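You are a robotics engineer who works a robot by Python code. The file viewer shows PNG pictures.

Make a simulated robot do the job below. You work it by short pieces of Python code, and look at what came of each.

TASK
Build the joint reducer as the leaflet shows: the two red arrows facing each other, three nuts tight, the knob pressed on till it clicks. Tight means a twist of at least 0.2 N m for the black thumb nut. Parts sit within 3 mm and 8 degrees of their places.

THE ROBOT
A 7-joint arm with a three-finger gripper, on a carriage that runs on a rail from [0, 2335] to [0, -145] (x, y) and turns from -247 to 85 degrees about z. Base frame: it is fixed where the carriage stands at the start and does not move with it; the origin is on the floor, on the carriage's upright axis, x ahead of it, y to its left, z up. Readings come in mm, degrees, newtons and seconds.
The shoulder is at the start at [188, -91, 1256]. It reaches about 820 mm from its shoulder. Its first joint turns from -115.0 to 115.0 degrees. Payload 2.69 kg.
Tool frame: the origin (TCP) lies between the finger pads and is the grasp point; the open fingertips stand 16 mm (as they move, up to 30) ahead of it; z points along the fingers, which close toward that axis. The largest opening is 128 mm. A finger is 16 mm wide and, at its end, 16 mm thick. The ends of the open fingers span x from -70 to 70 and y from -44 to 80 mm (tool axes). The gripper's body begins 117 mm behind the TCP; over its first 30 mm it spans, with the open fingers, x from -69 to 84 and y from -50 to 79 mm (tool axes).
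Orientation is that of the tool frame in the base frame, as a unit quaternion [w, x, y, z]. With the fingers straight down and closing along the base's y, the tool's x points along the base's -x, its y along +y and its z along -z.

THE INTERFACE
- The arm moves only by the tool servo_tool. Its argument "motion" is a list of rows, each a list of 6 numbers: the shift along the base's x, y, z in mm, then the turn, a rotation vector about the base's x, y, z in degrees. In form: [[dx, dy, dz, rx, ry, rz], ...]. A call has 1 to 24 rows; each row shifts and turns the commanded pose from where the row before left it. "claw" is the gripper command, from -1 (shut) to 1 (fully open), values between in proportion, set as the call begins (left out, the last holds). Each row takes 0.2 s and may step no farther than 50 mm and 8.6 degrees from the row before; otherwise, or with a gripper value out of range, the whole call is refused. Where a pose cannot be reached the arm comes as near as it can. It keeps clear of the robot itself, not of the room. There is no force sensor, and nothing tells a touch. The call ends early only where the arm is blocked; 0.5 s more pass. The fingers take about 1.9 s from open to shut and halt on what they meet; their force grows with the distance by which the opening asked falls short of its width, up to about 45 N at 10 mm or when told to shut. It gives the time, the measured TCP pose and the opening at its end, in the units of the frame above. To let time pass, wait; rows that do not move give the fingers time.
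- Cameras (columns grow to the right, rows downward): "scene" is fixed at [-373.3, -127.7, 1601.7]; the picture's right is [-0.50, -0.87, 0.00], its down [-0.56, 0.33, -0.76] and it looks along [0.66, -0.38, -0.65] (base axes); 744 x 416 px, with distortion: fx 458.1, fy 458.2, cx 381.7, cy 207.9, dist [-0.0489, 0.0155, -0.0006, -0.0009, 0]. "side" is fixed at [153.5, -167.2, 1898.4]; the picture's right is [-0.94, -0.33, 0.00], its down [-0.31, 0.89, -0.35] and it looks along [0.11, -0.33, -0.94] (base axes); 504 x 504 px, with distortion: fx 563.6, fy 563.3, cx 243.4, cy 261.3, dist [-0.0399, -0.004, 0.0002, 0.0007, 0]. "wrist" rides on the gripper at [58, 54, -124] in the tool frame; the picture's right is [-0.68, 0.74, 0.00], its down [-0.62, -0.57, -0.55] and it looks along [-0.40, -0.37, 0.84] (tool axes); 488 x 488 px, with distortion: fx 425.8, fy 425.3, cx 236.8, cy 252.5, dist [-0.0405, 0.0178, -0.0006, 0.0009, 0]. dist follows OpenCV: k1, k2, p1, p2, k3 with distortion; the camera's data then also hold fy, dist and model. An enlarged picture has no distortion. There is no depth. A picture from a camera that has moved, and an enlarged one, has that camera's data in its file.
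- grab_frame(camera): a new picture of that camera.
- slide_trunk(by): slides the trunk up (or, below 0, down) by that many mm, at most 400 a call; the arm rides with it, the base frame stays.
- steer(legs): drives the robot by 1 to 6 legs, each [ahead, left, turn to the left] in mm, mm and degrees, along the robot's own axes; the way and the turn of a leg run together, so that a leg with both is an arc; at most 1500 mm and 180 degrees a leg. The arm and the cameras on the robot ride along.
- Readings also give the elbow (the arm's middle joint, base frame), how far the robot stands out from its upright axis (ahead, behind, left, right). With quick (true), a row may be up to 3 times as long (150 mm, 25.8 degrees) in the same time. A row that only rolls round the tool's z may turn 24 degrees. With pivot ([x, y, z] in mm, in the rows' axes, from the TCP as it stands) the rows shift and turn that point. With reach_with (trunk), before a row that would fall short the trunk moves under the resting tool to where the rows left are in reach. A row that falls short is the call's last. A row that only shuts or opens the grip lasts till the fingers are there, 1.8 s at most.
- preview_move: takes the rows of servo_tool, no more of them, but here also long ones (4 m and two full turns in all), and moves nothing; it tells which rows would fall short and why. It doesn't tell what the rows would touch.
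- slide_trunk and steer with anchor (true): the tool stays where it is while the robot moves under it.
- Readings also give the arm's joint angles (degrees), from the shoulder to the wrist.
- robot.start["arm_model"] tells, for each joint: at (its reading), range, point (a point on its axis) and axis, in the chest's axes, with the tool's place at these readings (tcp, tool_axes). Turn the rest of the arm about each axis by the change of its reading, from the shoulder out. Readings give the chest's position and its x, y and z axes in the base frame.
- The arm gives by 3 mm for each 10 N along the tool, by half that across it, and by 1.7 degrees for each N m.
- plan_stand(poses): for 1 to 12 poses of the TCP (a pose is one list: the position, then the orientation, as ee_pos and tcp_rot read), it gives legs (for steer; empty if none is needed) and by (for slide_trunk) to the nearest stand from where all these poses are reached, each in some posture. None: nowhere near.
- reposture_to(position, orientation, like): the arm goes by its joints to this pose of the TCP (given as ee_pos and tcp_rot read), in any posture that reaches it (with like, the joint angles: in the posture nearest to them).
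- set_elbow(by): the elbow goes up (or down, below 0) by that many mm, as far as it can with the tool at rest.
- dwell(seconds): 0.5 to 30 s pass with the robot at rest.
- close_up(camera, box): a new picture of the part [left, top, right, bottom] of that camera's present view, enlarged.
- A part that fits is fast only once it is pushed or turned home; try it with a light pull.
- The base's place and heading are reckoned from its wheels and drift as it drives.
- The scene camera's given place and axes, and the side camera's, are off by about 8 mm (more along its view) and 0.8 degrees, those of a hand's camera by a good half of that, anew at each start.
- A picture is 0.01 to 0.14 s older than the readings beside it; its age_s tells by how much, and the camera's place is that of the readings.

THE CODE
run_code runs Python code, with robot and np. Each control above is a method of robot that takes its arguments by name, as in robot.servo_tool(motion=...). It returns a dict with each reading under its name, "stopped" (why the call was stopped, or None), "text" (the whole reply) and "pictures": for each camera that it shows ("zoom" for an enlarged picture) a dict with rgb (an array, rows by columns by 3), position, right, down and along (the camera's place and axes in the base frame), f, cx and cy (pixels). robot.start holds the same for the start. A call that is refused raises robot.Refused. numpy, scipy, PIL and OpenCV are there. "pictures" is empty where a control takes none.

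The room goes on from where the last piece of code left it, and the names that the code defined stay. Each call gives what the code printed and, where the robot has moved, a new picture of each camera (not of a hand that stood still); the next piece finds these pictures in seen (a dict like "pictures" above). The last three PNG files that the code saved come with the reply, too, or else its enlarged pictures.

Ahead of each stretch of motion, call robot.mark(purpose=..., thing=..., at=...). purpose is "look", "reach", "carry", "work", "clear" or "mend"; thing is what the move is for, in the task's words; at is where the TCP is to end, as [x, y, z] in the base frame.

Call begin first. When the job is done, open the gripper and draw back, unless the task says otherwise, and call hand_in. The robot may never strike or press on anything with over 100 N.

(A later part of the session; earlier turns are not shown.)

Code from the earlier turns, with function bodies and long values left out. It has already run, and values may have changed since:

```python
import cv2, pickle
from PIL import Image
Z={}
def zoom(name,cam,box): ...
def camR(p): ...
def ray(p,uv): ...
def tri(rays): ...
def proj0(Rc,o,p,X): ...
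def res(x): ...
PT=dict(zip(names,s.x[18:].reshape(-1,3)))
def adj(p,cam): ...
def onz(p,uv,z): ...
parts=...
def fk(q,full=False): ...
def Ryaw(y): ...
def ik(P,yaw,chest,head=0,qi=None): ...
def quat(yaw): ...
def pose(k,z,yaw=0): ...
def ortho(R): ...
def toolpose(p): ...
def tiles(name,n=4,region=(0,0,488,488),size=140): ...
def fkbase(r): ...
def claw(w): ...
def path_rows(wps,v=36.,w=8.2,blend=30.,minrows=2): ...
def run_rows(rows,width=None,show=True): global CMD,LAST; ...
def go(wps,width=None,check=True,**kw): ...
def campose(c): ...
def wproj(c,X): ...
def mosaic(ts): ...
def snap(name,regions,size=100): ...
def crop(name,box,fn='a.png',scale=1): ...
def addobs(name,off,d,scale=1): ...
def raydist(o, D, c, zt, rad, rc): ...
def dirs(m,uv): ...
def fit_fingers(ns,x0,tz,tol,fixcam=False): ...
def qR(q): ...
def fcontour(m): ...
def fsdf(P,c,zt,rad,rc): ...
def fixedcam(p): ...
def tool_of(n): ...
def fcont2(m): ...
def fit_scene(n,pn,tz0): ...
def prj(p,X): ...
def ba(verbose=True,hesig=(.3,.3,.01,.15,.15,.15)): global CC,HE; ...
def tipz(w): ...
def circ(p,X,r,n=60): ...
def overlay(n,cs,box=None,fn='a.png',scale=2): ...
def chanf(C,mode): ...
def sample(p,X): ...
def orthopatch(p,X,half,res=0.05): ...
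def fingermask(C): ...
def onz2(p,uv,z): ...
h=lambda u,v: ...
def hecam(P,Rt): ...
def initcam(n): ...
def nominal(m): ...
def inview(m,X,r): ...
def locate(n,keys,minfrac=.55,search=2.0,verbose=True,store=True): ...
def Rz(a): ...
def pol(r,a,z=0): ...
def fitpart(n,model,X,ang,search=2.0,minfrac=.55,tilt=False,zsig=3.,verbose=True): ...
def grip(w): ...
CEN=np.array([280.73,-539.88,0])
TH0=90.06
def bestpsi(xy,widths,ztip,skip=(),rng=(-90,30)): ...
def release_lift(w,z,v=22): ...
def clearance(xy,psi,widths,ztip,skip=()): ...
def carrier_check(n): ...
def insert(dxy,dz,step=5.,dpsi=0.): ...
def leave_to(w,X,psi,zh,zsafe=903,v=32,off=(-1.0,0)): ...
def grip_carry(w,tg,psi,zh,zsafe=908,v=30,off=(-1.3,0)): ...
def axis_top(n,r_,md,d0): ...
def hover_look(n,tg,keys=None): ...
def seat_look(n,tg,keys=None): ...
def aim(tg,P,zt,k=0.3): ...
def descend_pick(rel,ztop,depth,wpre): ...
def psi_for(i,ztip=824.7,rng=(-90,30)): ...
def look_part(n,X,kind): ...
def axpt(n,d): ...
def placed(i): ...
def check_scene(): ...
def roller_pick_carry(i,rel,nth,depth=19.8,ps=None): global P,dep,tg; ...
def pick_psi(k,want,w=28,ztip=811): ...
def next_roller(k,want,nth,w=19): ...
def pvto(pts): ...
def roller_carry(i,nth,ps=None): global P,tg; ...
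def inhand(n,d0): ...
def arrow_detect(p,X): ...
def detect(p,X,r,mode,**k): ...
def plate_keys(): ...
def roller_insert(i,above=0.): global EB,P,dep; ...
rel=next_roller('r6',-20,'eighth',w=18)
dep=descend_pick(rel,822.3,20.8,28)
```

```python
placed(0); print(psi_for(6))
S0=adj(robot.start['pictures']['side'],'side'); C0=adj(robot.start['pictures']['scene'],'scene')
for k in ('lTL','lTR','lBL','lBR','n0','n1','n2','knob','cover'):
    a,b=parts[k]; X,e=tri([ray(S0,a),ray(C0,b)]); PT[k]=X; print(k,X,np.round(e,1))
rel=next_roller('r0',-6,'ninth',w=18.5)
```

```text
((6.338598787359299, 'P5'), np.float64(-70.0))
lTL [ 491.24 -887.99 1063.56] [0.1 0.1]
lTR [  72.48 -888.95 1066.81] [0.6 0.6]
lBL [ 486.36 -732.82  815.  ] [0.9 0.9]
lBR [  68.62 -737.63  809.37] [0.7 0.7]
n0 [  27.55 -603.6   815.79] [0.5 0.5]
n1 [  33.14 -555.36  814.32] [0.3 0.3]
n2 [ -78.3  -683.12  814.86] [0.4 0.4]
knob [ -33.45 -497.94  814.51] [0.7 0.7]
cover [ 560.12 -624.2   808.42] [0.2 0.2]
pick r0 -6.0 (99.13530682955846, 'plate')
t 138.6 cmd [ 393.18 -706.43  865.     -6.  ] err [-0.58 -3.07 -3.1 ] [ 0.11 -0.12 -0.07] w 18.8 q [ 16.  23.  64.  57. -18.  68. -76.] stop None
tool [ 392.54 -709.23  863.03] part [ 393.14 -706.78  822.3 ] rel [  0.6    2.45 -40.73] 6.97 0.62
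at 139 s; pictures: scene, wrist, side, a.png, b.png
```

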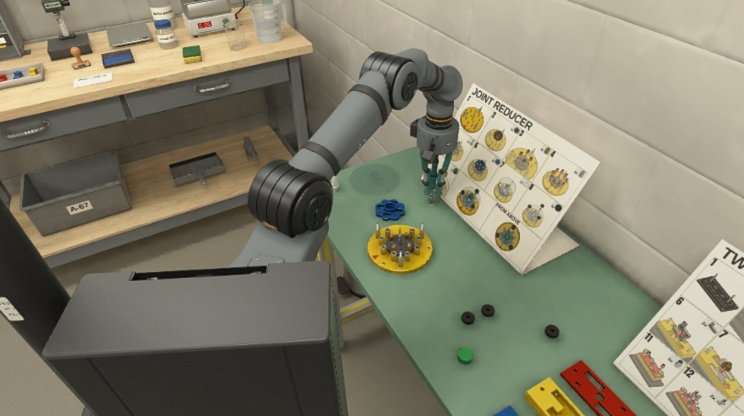

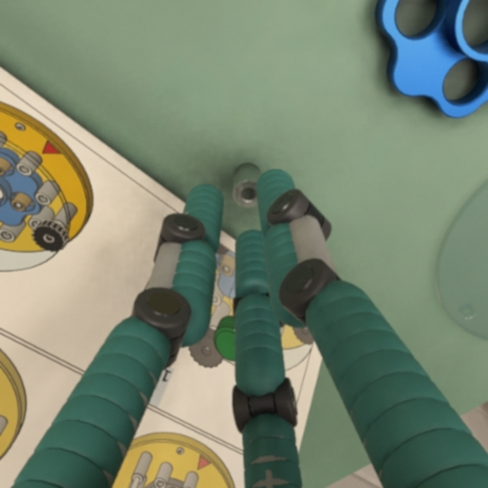

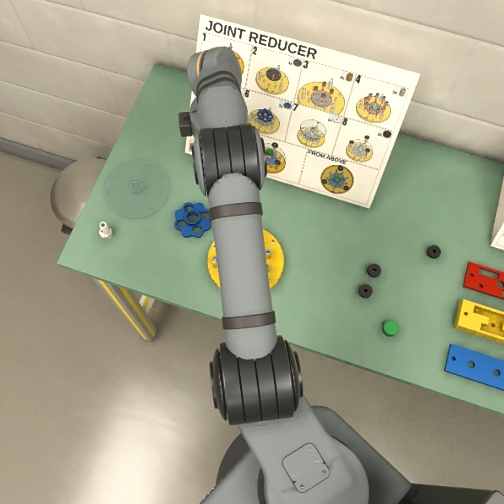

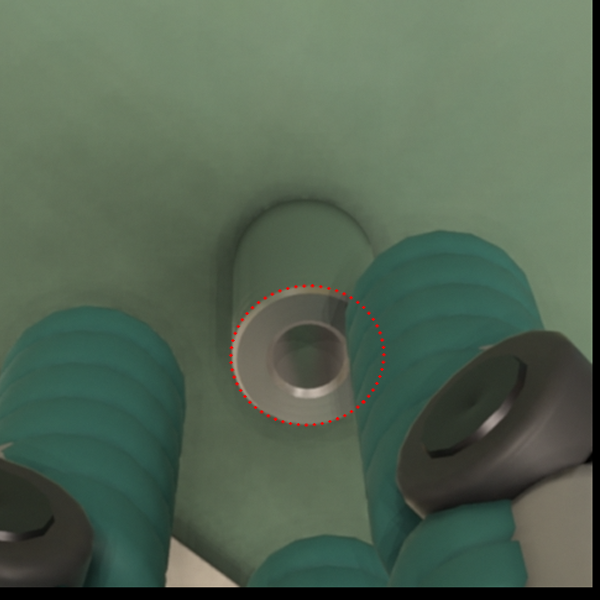

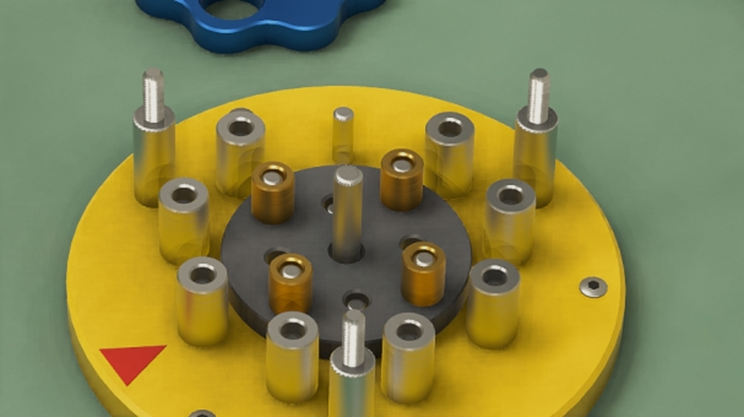

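```python
dep=descend_pick(rel,822.3,20.8,25)
roller_carry(6,'ninth',ps=-66.); roller_insert(6)
```

```text
t 140.2 cmd [ 393.66 -704.47  843.39   -6.  ] err [ 0.34 -1.73 -1.39] [-0.01 -0.23 -0.07] w 24.8 q [ 15.  24.  67.  58. -17.  65. -75.] stop None
top ahead of TCP by 19.8
((6.338598787359299, 'P5'), np.float64(-70.0))
t 143.9 cmd [ 319.12 -561.57  878.59  -66.  ] err [ 0.28  0.47 -2.39] [-0.03  0.16 -0.01] w 13.4 q [-17.  65.  44. 100. -11.  41. -18.] stop None
rh6 feat {'scAe': 0.6, 'scBe': 0.1, 'scCe': 0.7, 'S0e': 0.9} 
  tool [ 320.2  -562.11  876.47] -cmd [ 1.08 -0.54 -2.12] rot [-0.08  0.16 -0.1 ] dev from reading [ 0.54 -0.48  0.12  0.02  0.04  0.03]
target-tool [  0.39  -0.73 -47.17]
in-hand depth 19.47 side 0.27 r 3.93 frac 0.65
in-hand depth 19.47 side 0.27 r 3.93 frac 0.65
[-0.06 -0.28] -23.25046893559272
t 145.5 cmd [ 319.06 -561.85  855.34  -66.  ] err [ 0.44 -1.05 -1.44] [-0.1   0.06 -0.01] w 13.4 q [-17.  66.  48. 100. -10.  37. -17.] stop None
rs6 feat {'scAe': 0.9, 'scBe': 0.3, 'S0e': 1.0, 'Ce': 0.5} 
  tool [ 320.55 -562.61  854.63] -cmd [ 1.49 -0.77 -0.71] rot [ 0.07  0.14 -0.07] dev from reading [ 0.81 -0.7   1.26 -0.01  0.05 -0.01]
target-tool [  0.04  -0.22 -25.33]
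in-hand depth 19.03 side 0.21 r 3.77 frac 0.56
roller top z 835.6006204009615
at 146 s; pictures: scene, wrist, side, a.png
```

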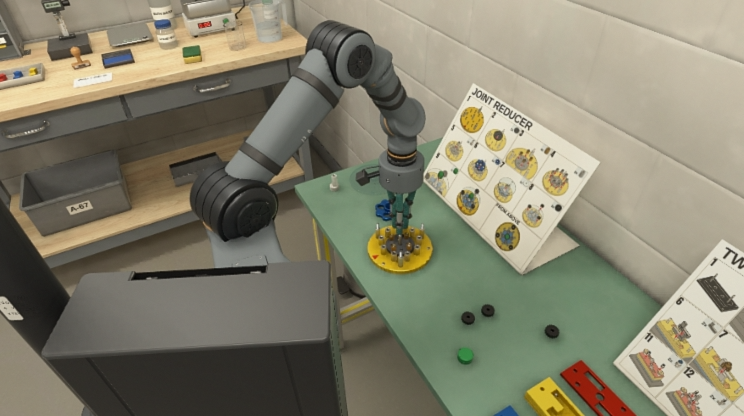

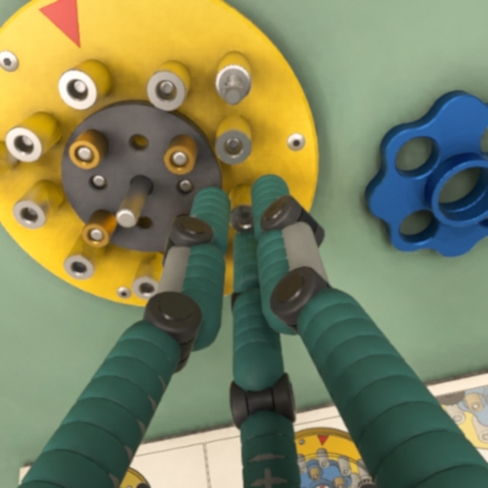

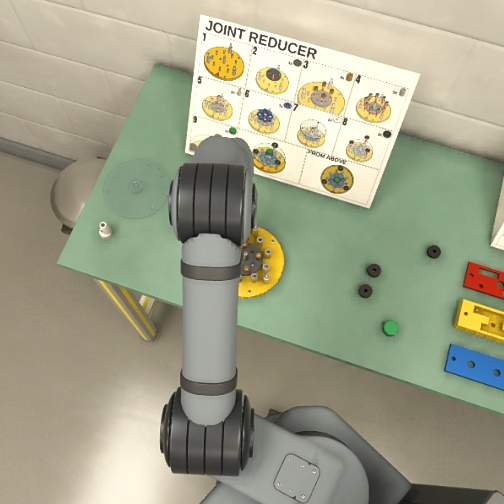

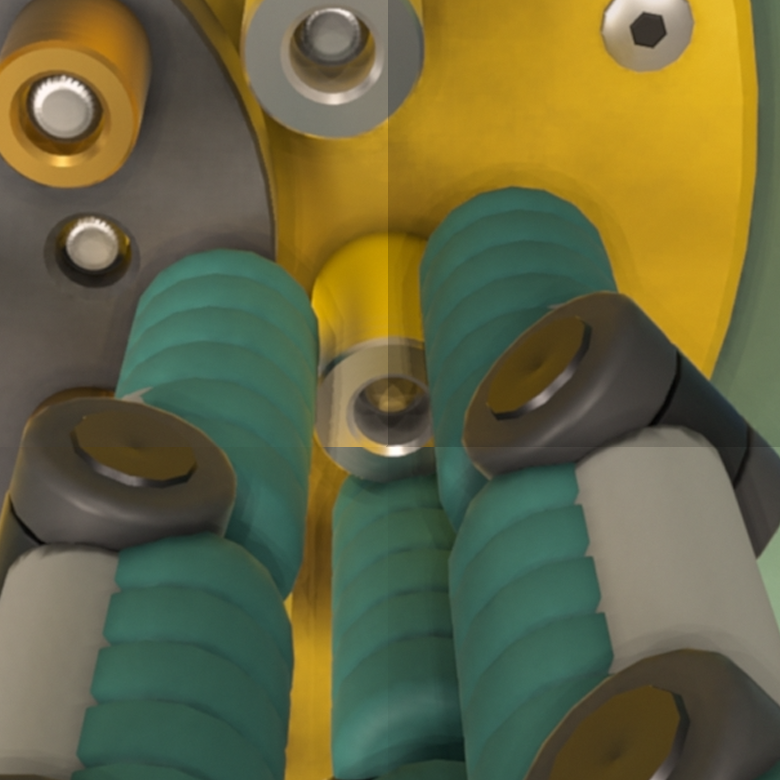

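```python
p=zoom('s_E','side',[84,208,126,250]); Image.fromarray(p['rgb']).save('a.png')
p=zoom('c_E','scene',[303,165,365,200]); Image.fromarray(p['rgb']).save('b.png')
crop('s5',(1600,1000,2050,1550),'c.png',2)
```

```text
at 146 s; pictures: a.png, b.png, c.png
```

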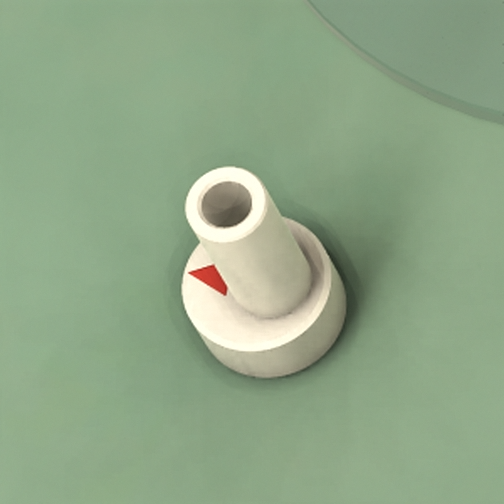

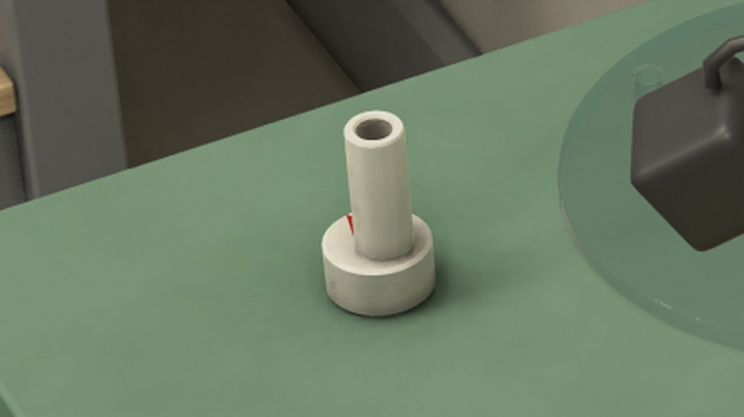

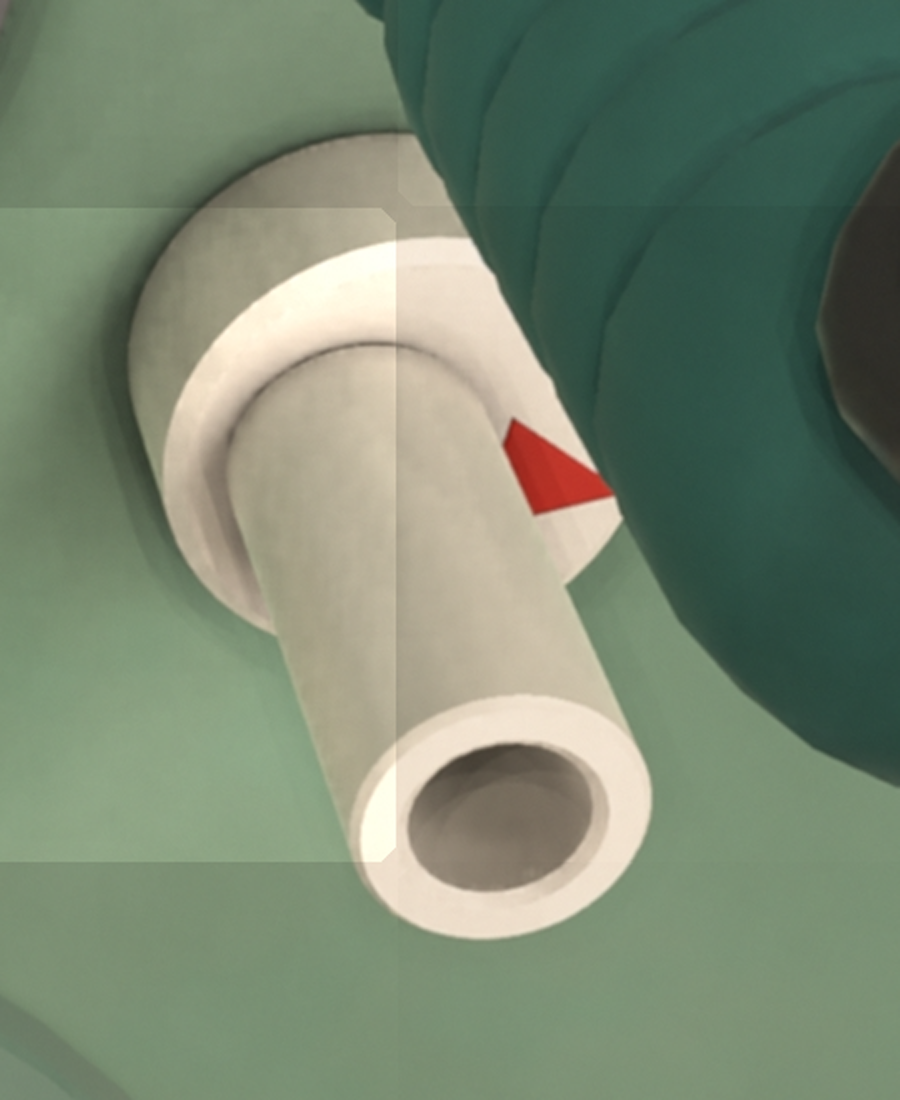

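```python
def ray2(n,uv):
    p=Z[n]
    if 'o' not in p: fixedcam(p)
    d=p['R']@np.array([(uv[0]-p['cx'])/p['f'],(uv[1]-p['cy'])/p['f'],1]); return p['o'],d/np.linalg.norm(d)
Et,e=tri([ray2('s_E',(226,204)),ray2('c_E',(374.5,129)),ray2('s5',(1851.3,1408.3))]); print(Et,e)
At,e=tri([ray2('s_E',(188,272)),ray2('s5',(1908.3,1246.8))]); print(At,e)
Ac,e=tri([ray2('s_E',(227,296)),ray2('c_E',(353.5,235)),ray2('s5',(1856.8,1208.8))]); print(Ac,e)
for n,uv in (('s_E',(188,272)),('s5',(1908.3,1246.8))):
    t=onz2(Z[n],(226,204) if n=='s_E' else (1851.3,1408.3),849); a=onz2(Z[n],uv,814.3); print(n,t,a,np.degrees(np.arctan2(*(a-t)[1::-1])),np.linalg.norm((a-t)[:2]))
def ecc_circles(X,ang,e=3.,H=48.6,h=14):
    c=np.r_[X[:2],0]+pol(e,ang); return [(np.r_[X[:2],X[2]-.4],7),(np.r_[X[:2],X[2]-H+h],7),(c+[0,0,X[2]-H+h-.5],13),(c+[0,0,X[2]-H+.5],13)]
for n,fn,sc in (('s_E','a.png',2),('c_E','b.png',2),('s5','c.png',2)):
    t=onz2(Z[n],dict(s_E=(226,204),c_E=(374.5,129),s5=(1851.3,1408.3))[n],849); overlay(n,ecc_circles(t,8),fn=fn,scale=sc)
```

```text
[ 574.21 -504.04  848.03] [np.float64(0.2605633918528501), np.float64(0.18728292590144713), np.float64(0.42244312527131206)]
[ 590.54 -502.57  810.37] [np.float64(0.28974636877395066), np.float64(0.28974636877392584)]
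[ 580.38 -498.78  815.12] [np.float64(0.15762608195798208), np.float64(0.05127003240065151), np.float64(0.1803289167492998)]
s_E [ 574.1 -503.8  849. ] [ 589.13 -501.11  814.3 ] 10.157016820974786 15.270963354574
s5 [ 573.19 -503.25  849.  ] [ 588.18 -501.09  814.3 ] 8.17985902009283 15.14328710420957
at 146 s; pictures: a.png, b.png, c.png
```

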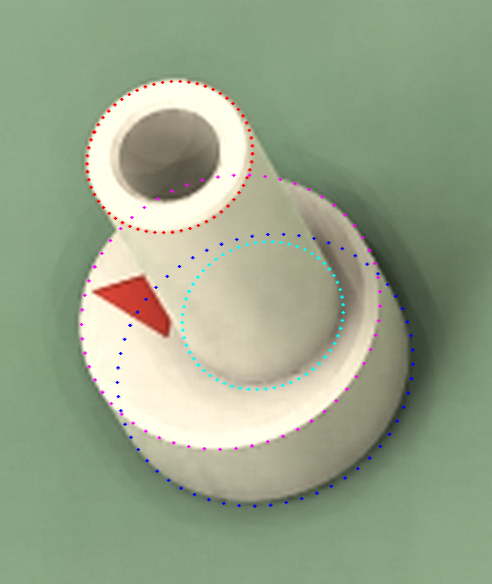

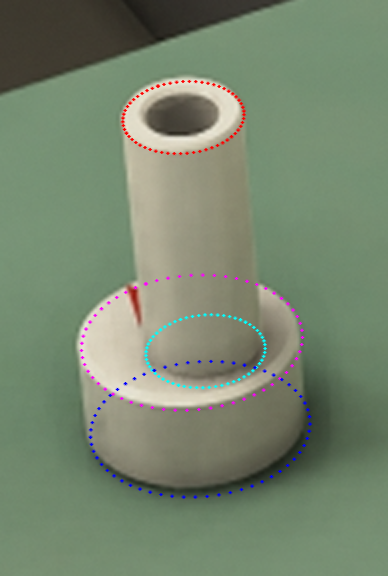

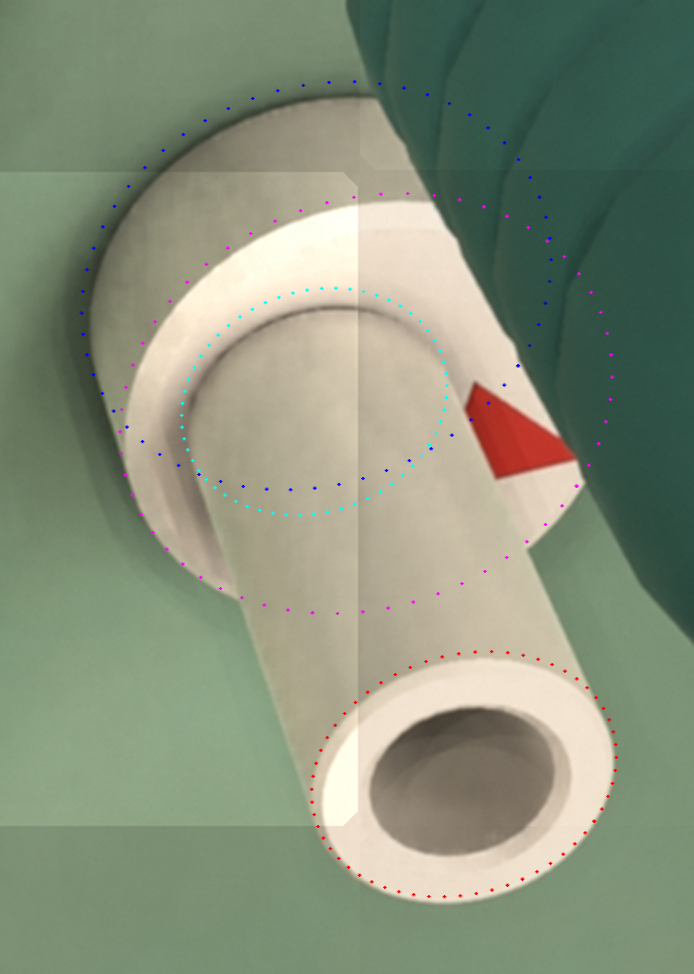

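```python
placed(6); PT['E']=np.array([574.2,-504.0,847.9])
robot.mark(purpose='reach',thing='white eccentric shaft with the red arrow',at=[574,-504,860])
leave_to(19,PT['E'],-130,890,zsafe=903,off=(-.5,.5),v=36)
m=snap('Eh',[(170,80,320,240)],size=90); P,Rt=initcam('Eh')
d=detect(m,PT['E'],4.3,'lum',search=3.5,rtol=.3); print(P,d['X'],d['r'],d['frac'])
crop('Eh',(950,500,1650,1280),'a.png',1.3); check_scene()
```

```text
t 148.8 cmd [ 573.7 -503.5  890.  -130. ] err [ 0.3 -1.4 -1.5] [ 0.3  -0.11 -0.1 ] w 18.7 q [-20.  36.  61.  59. -19.  71.  69.] stop None
[ 574.95 -504.84  888.9 ] [ 573.69 -504.19  847.9 ] 4.689743517389348 0.5833333333333334
at 149 s; pictures: scene, wrist, side, a.png, b.png
```

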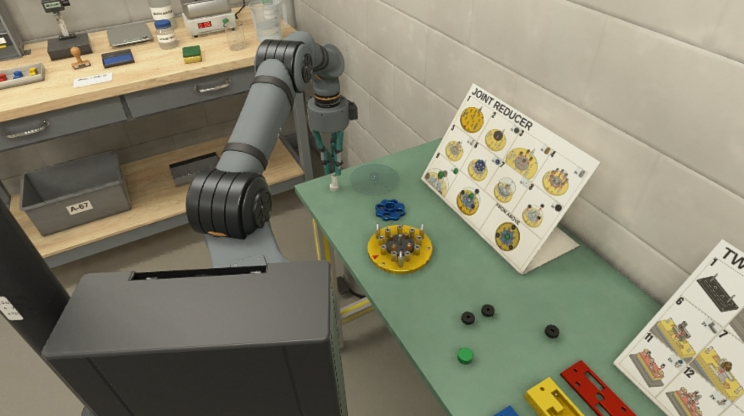

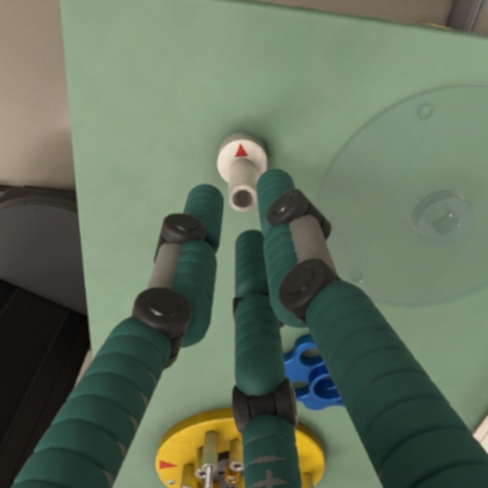

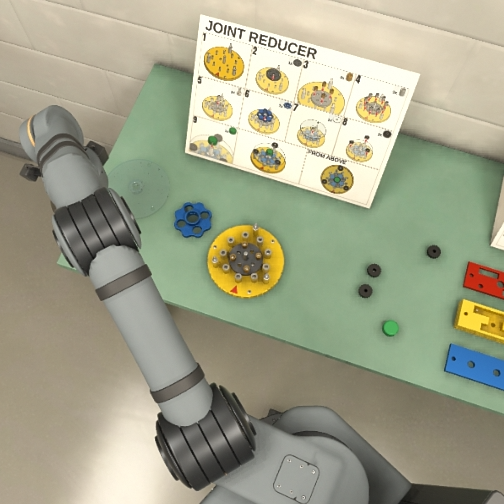

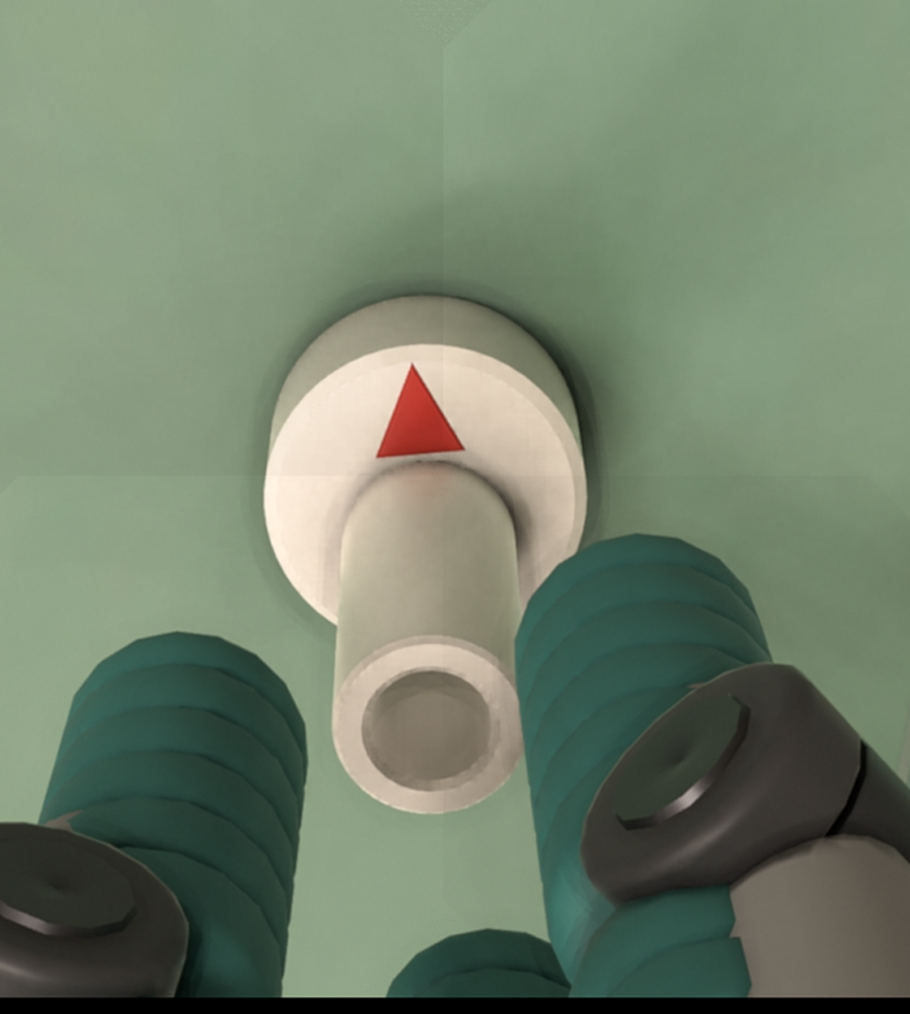

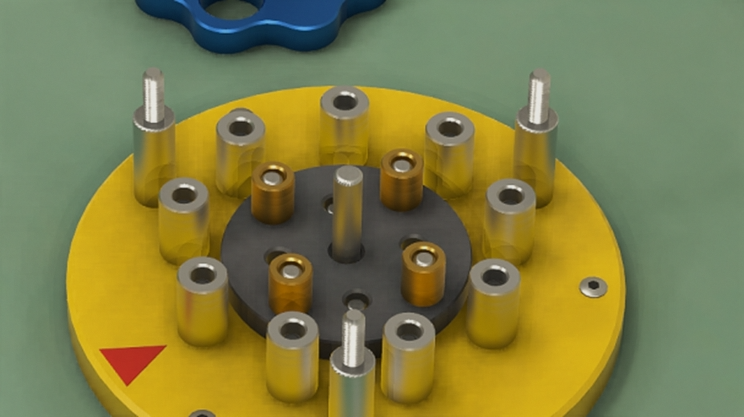

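```python
def red_tri(n,X,half=8):
    C,g=orthopatch(Z[n],X,half,0.025); R_,G,B=C[...,0],C[...,1],C[...,2]; red=((R_-G)>0.33*R_)&((G-B)<0.25*R_)&(R_>70)
    nn,lab,st,ce=cv2.connectedComponentsWithStats(red.astype(np.uint8)); j=1+st[1:,4].argmax()
    cs,_=cv2.findContours((lab==j).astype(np.uint8),cv2.RETR_EXTERNAL,cv2.CHAIN_APPROX_NONE); c=max(cs,key=len)[:,0].astype(np.float32)
    _,t=cv2.minEnclosingTriangle(c[:,None]); t=t[:,0]; V=np.c_[X[0]-half+t[:,0]*.025,X[1]+half-t[:,1]*.025]
    return V,st[j,4]*.025**2
def arrow_angle(V,axis):
    j=np.argmax(np.linalg.norm(V-axis[:2],axis=1)); tip=V[j]; b=np.delete(V,j,0); mid=b.mean(0); a=lambda v:np.degrees(np.arctan2(v[1],v[0]))
    nb=np.array([-(b[1]-b[0])[1],(b[1]-b[0])[0]]); nb*=np.sign(nb@(tip-mid))
    return dict(axis_to_tip=a(tip-axis[:2]),base_to_tip=a(tip-mid),base_normal=a(nb),r_tip=np.linalg.norm(tip-axis[:2]),r_base=np.linalg.norm(mid-axis[:2]),w=np.linalg.norm(b[1]-b[0]))
m=Z['Eh']; d=detect(m,PT['E'],7,'dark',search=2,rtol=.3); print(d['X'],d['r'],d['frac']); Ec=d['X']
V,ar=red_tri('Eh',Ec+pol(11,12,-33.5)); print(V,ar,arrow_angle(V,Ec))
d=detect(m,Ec+pol(3,12,-34),13,'dark',search=2,rtol=.4); print('cam',d['X']-Ec,d['r'],d['frac'])
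m=snap('Cv1',[(310,75,488,320)],size=90); initcam('Cv1'); crop('Cv1',(1600,400,2550,1750),'a.png',0.8)
```

```text
[ 574.11 -504.34  847.9 ] 6.983718253279817 0.7291666666666666
[[ 580.6  -499.31]
 [ 582.14 -506.28]
 [ 588.63 -501.17]] 26.260625000000005 {'axis_to_tip': np.float64(12.29255146400467), 'base_to_tip': np.float64(12.597699136272979), 'base_normal': np.float64(12.449999347155028), 'r_tip': np.float64(14.859783801814466), 'r_base': np.float64(7.421785046295432), 'w': np.float64(7.1384601755345365)}
cam [  3.13   0.6  -34.  ] 12.956918000611072 0.6666666666666666
at 149 s; pictures: a.png
```

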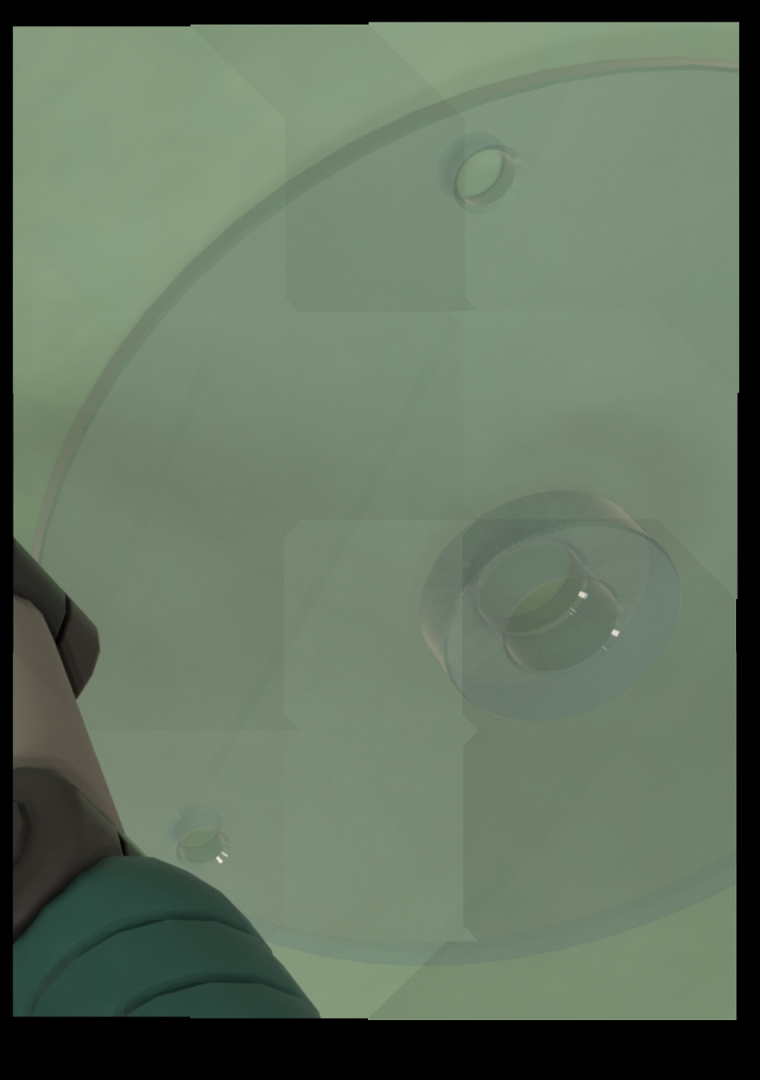

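```python
rel=Ec-P; print(rel)
dep=descend_pick(rel,847.9,13.0,26)
tg=np.r_[CEN[:2],850.3]; ps=-130+(TH0-12.4)
robot.mark(purpose='carry',thing='white eccentric shaft onto the centre post, red arrows facing',at=[280.7,-539.9,880])
EB=np.array([1.5,-1.0,-0.8])
r=grip_carry(8,tg,ps,850.3+47.6+12+7,zsafe=930,off=-EB[:2],v=34)
P,Rt=hover_look('Eh2',tg,plate_keys()[:-2]+['arw']); crop('Eh2',(950,650,1650,1400),'a.png',1.3)
```

```text
[ -0.84   0.51 -41.  ]
t 150.5 cmd [ 573.03 -503.09  861.02 -130.  ] err [ 1.87 -1.61 -2.12] [ 0.3  -0.11 -0.1 ] w 25.8 q [-20.  37.  64.  59. -18.  66.  70.] stop None
top ahead of TCP by 10.8
t 154.4 cmd [ 279.23 -538.88  916.9   -52.34] err [-0.33 -0.22 -3.4 ] [ 0.21 -0.1  -0.28] w 13.3 q [-14.  67.  34. 111. -10.  41. -36.] stop None
Eh2 feat {'scAe': 1.0, 'scCe': 0.3, 'S0e': 0.8, 'S2e': 0.7} 
  tool [ 280.36 -539.76  913.73] -cmd [ 1.13 -0.88 -3.17] rot [ 0.11 -0.14 -0.25] dev from reading [ 1.08 -0.29 -0.1   0.02  0.03  0.05]
target-tool [  0.37  -0.12 -63.43]
at 154 s; pictures: scene, wrist, side, a.png
```

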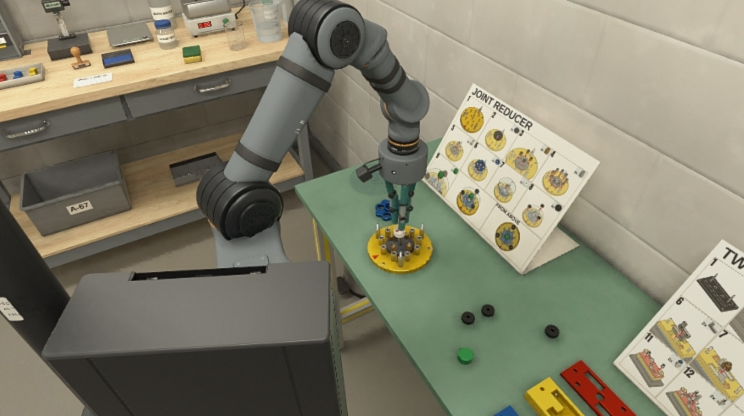

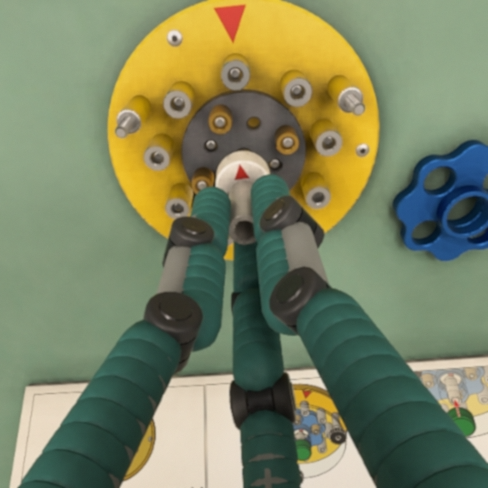

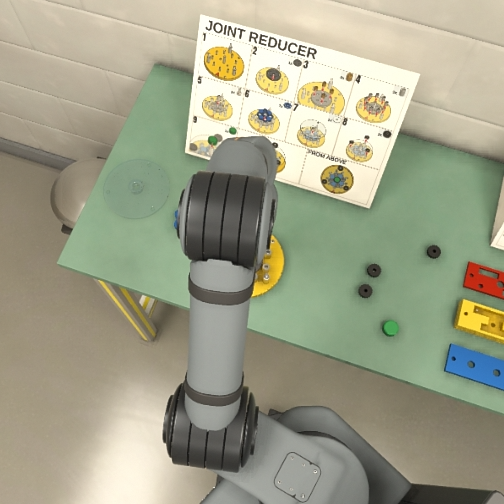

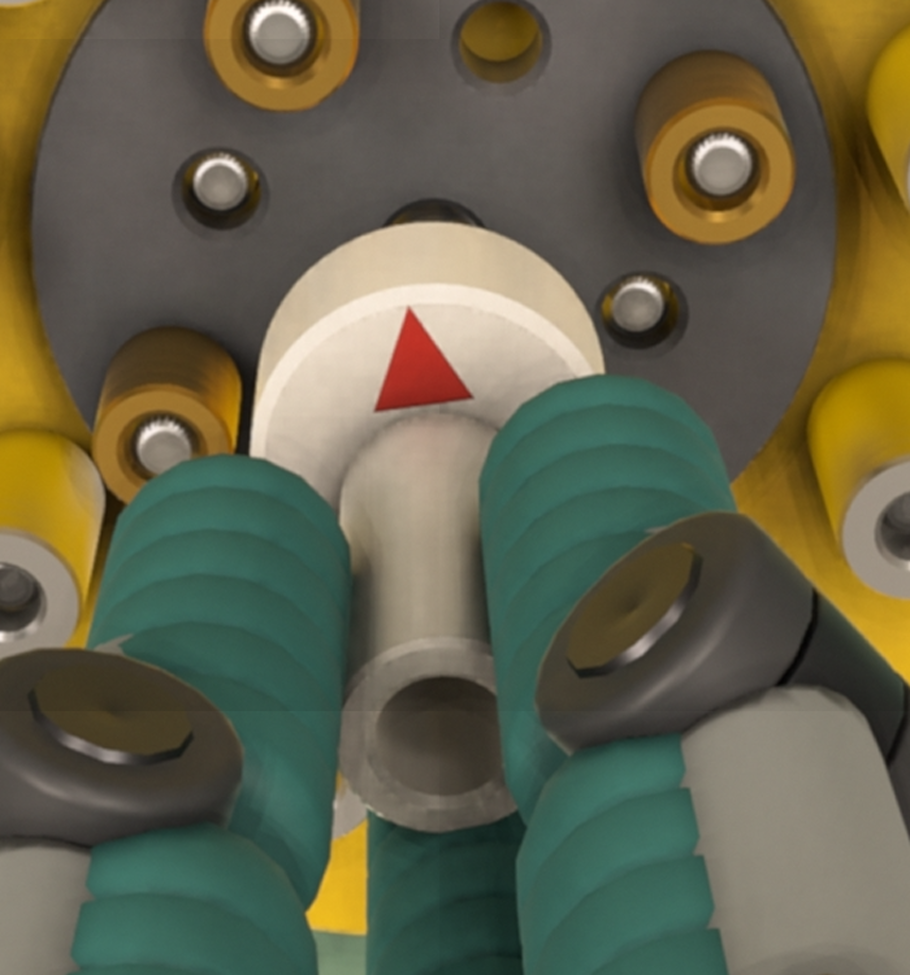

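```python
m=Z['Eh2']; uv=(950+443/1.3,650+738/1.3); ds=np.arange(5,18,.02); Q=prj(m,P+ds[:,None]*Rt[:,2]); j=np.argmin(abs(Q[:,1]-uv[1])); dep=ds[j]; print('depth',dep,'side',(uv[0]-Q[j,0])/12.8)
ax=axpt('Eh2',dep+33.5); V,ar=red_tri('Eh2',ax+pol(11,90)); print(ar,arrow_angle(V,ax))
d=detect(m,ax+pol(3,92,-1),13,'dark',search=1.5,rtol=.2); print('cam',d['X']-ax,d['r'],d['frac'])
overlay('Eh2',ecc_circles(axpt('Eh2',dep),92,H=47.6),box=(1050,750,1550,1350),scale=1.6)
```

```text
depth 10.779999999999877 side -0.010275544926034996
26.107500000000005 {'axis_to_tip': np.float64(92.56175894414928), 'base_to_tip': np.float64(93.05271324631798), 'base_normal': np.float64(92.40021225304868), 'r_tip': np.float64(14.812034465804754), 'r_base': np.float64(7.3662618270241005), 'w': np.float64(7.107305821395217)}
cam [-0.08  2.84 -1.  ] 13.032444742390107 0.3717948717948718
at 154 s; pictures: a.png
```

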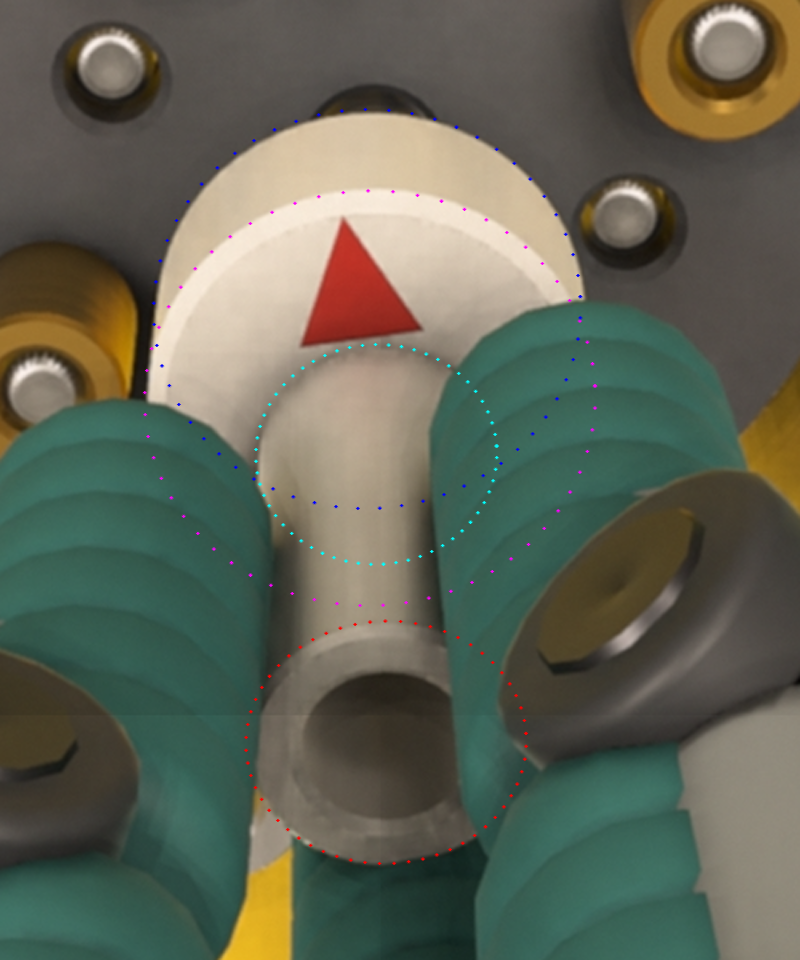

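```python
PK=['scAe','scBe','scCe','S0e','S1e','S2e','arw']
dxy,dz=aim(tg,P,901.3,k=.5); print(dxy,dz); insert(dxy,dz,step=4.,dpsi=-2.5)
m=snap('Eh3',[(30,0,460,340)],size=125); P,Rt=locate('Eh3',PK,store=False); print(tg-P)
ax=axpt('Eh3',dep+33.5); V,ar=red_tri('Eh3',ax+pol(11,90)); aa=arrow_angle(V,ax); print(aa)
assert abs(aa['r_tip']-14.8)<.5 and P[2]<903.5
dxy,dz=aim(tg,P,820.3+47.5+dep,k=.8); print(dxy,dz); insert(dxy*.6,dz,step=5.,dpsi=TH0-aa['axis_to_tip'])
m=snap('Eh4',[(30,0,460,340)],size=125); P,Rt=locate('Eh4',PK,store=False); print(tg-P)
ax=axpt('Eh4',dep+33.5); V,ar=red_tri('Eh4',ax+pol(11,90)); aa=arrow_angle(V,ax); print(aa,'cam top',ax)
crop('Eh4',(800,150,1800,1400),'a.png',0.9)
```

```text
[ 0.19 -0.06] -13.614391679230039
t 155.7 cmd [ 279.42 -538.94  903.29  -54.84] err [ 1.08 -0.36 -1.19] [ 0.26 -0.    0.07] w 13.3 q [-14.  68.  36. 111. -10.  38. -34.] stop None
Eh3 feat {'scAe': 0.5, 'scCe': 0.0, 'S0e': 0.8, 'S2e': 0.3, 'arw': 0.1} 
  tool [ 280.83 -539.74  901.97] -cmd [ 1.42 -0.8  -1.32] rot [ 0.22 -0.08  0.22] dev from reading [ 0.29  0.11  0.66  0.02  0.01 -0.02]
[ -0.1   -0.14 -51.67]
{'axis_to_tip': np.float64(90.61832120450144), 'base_to_tip': np.float64(91.17945354187444), 'base_normal': np.float64(90.0), 'r_tip': np.float64(14.795186879444557), 'r_base': np.float64(7.375003238802798), 'w': np.float64(7.113823890686035)}
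[-0.12 -0.1 ] -23.489631903527652
t 157.4 cmd [ 279.34 -539.    879.8   -55.4 ] err [ 1.06 -2.3  -1.  ] [ 0.1  -0.05  0.22] w 13.3 q [-15.  68.  39. 112.  -9.  34. -32.] stop None
Eh4 feat {'scAe': 0.9, 'scCe': 0.1, 'S0e': 0.7, 'S2e': 0.5, 'arw': 0.3} 
  tool [ 280.66 -539.84  879.24] -cmd [ 1.31 -0.84 -0.56] rot [ 0.2  -0.14  0.27] dev from reading [ 0.39  0.68  0.38  0.02  0.02 -0.01]
[  0.07  -0.04 -28.94]
{'axis_to_tip': np.float64(90.13487758469773), 'base_to_tip': np.float64(90.62953202104208), 'base_normal': np.float64(90.0), 'r_tip': np.float64(14.793350201043815), 'r_base': np.float64(7.375147772450864), 'w': np.float64(7.1336750984191895)} cam top [ 280.76 -539.68  834.96]
at 157 s; pictures: scene, wrist, side, a.png
```

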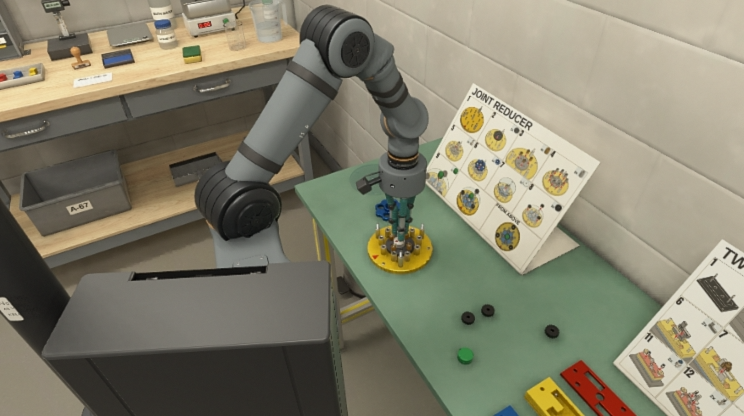

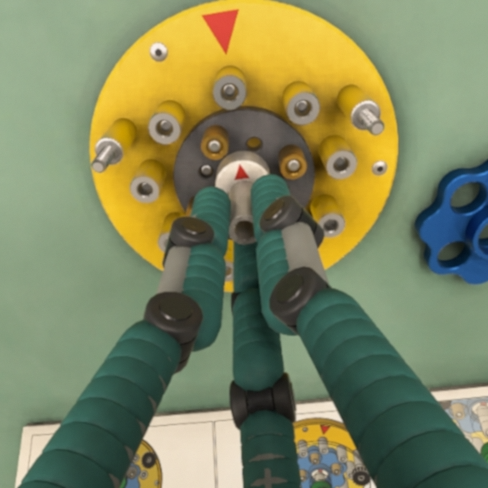

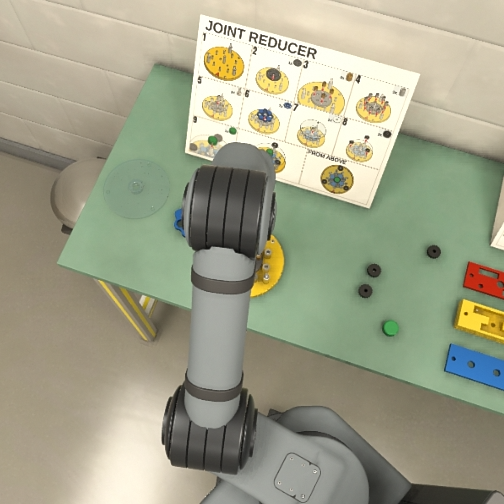

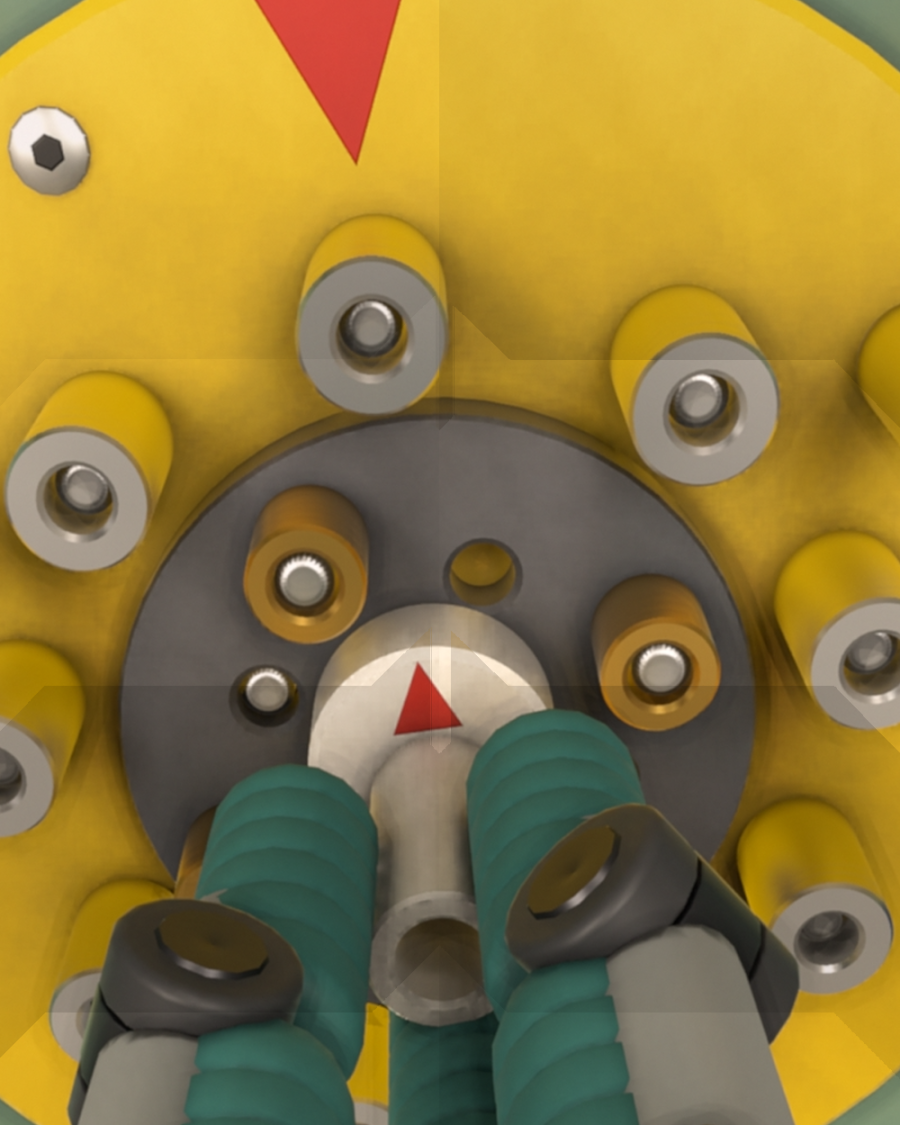

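```python
B=PT['blue'].copy(); print(B)
for n in ('s2','s1','rs6'):
    for z in (810.3,):
        C,g=orthopatch(Z[n],np.r_[B[:2],z],45,0.1); Image.fromarray(C.astype(np.uint8)).save({'s2':'a','s1':'b','rs6':'c'}[n]+'.png')
```

```text
[ 415.74 -590.28  820.61]
at 157 s; pictures: a.png, b.png, c.png
```

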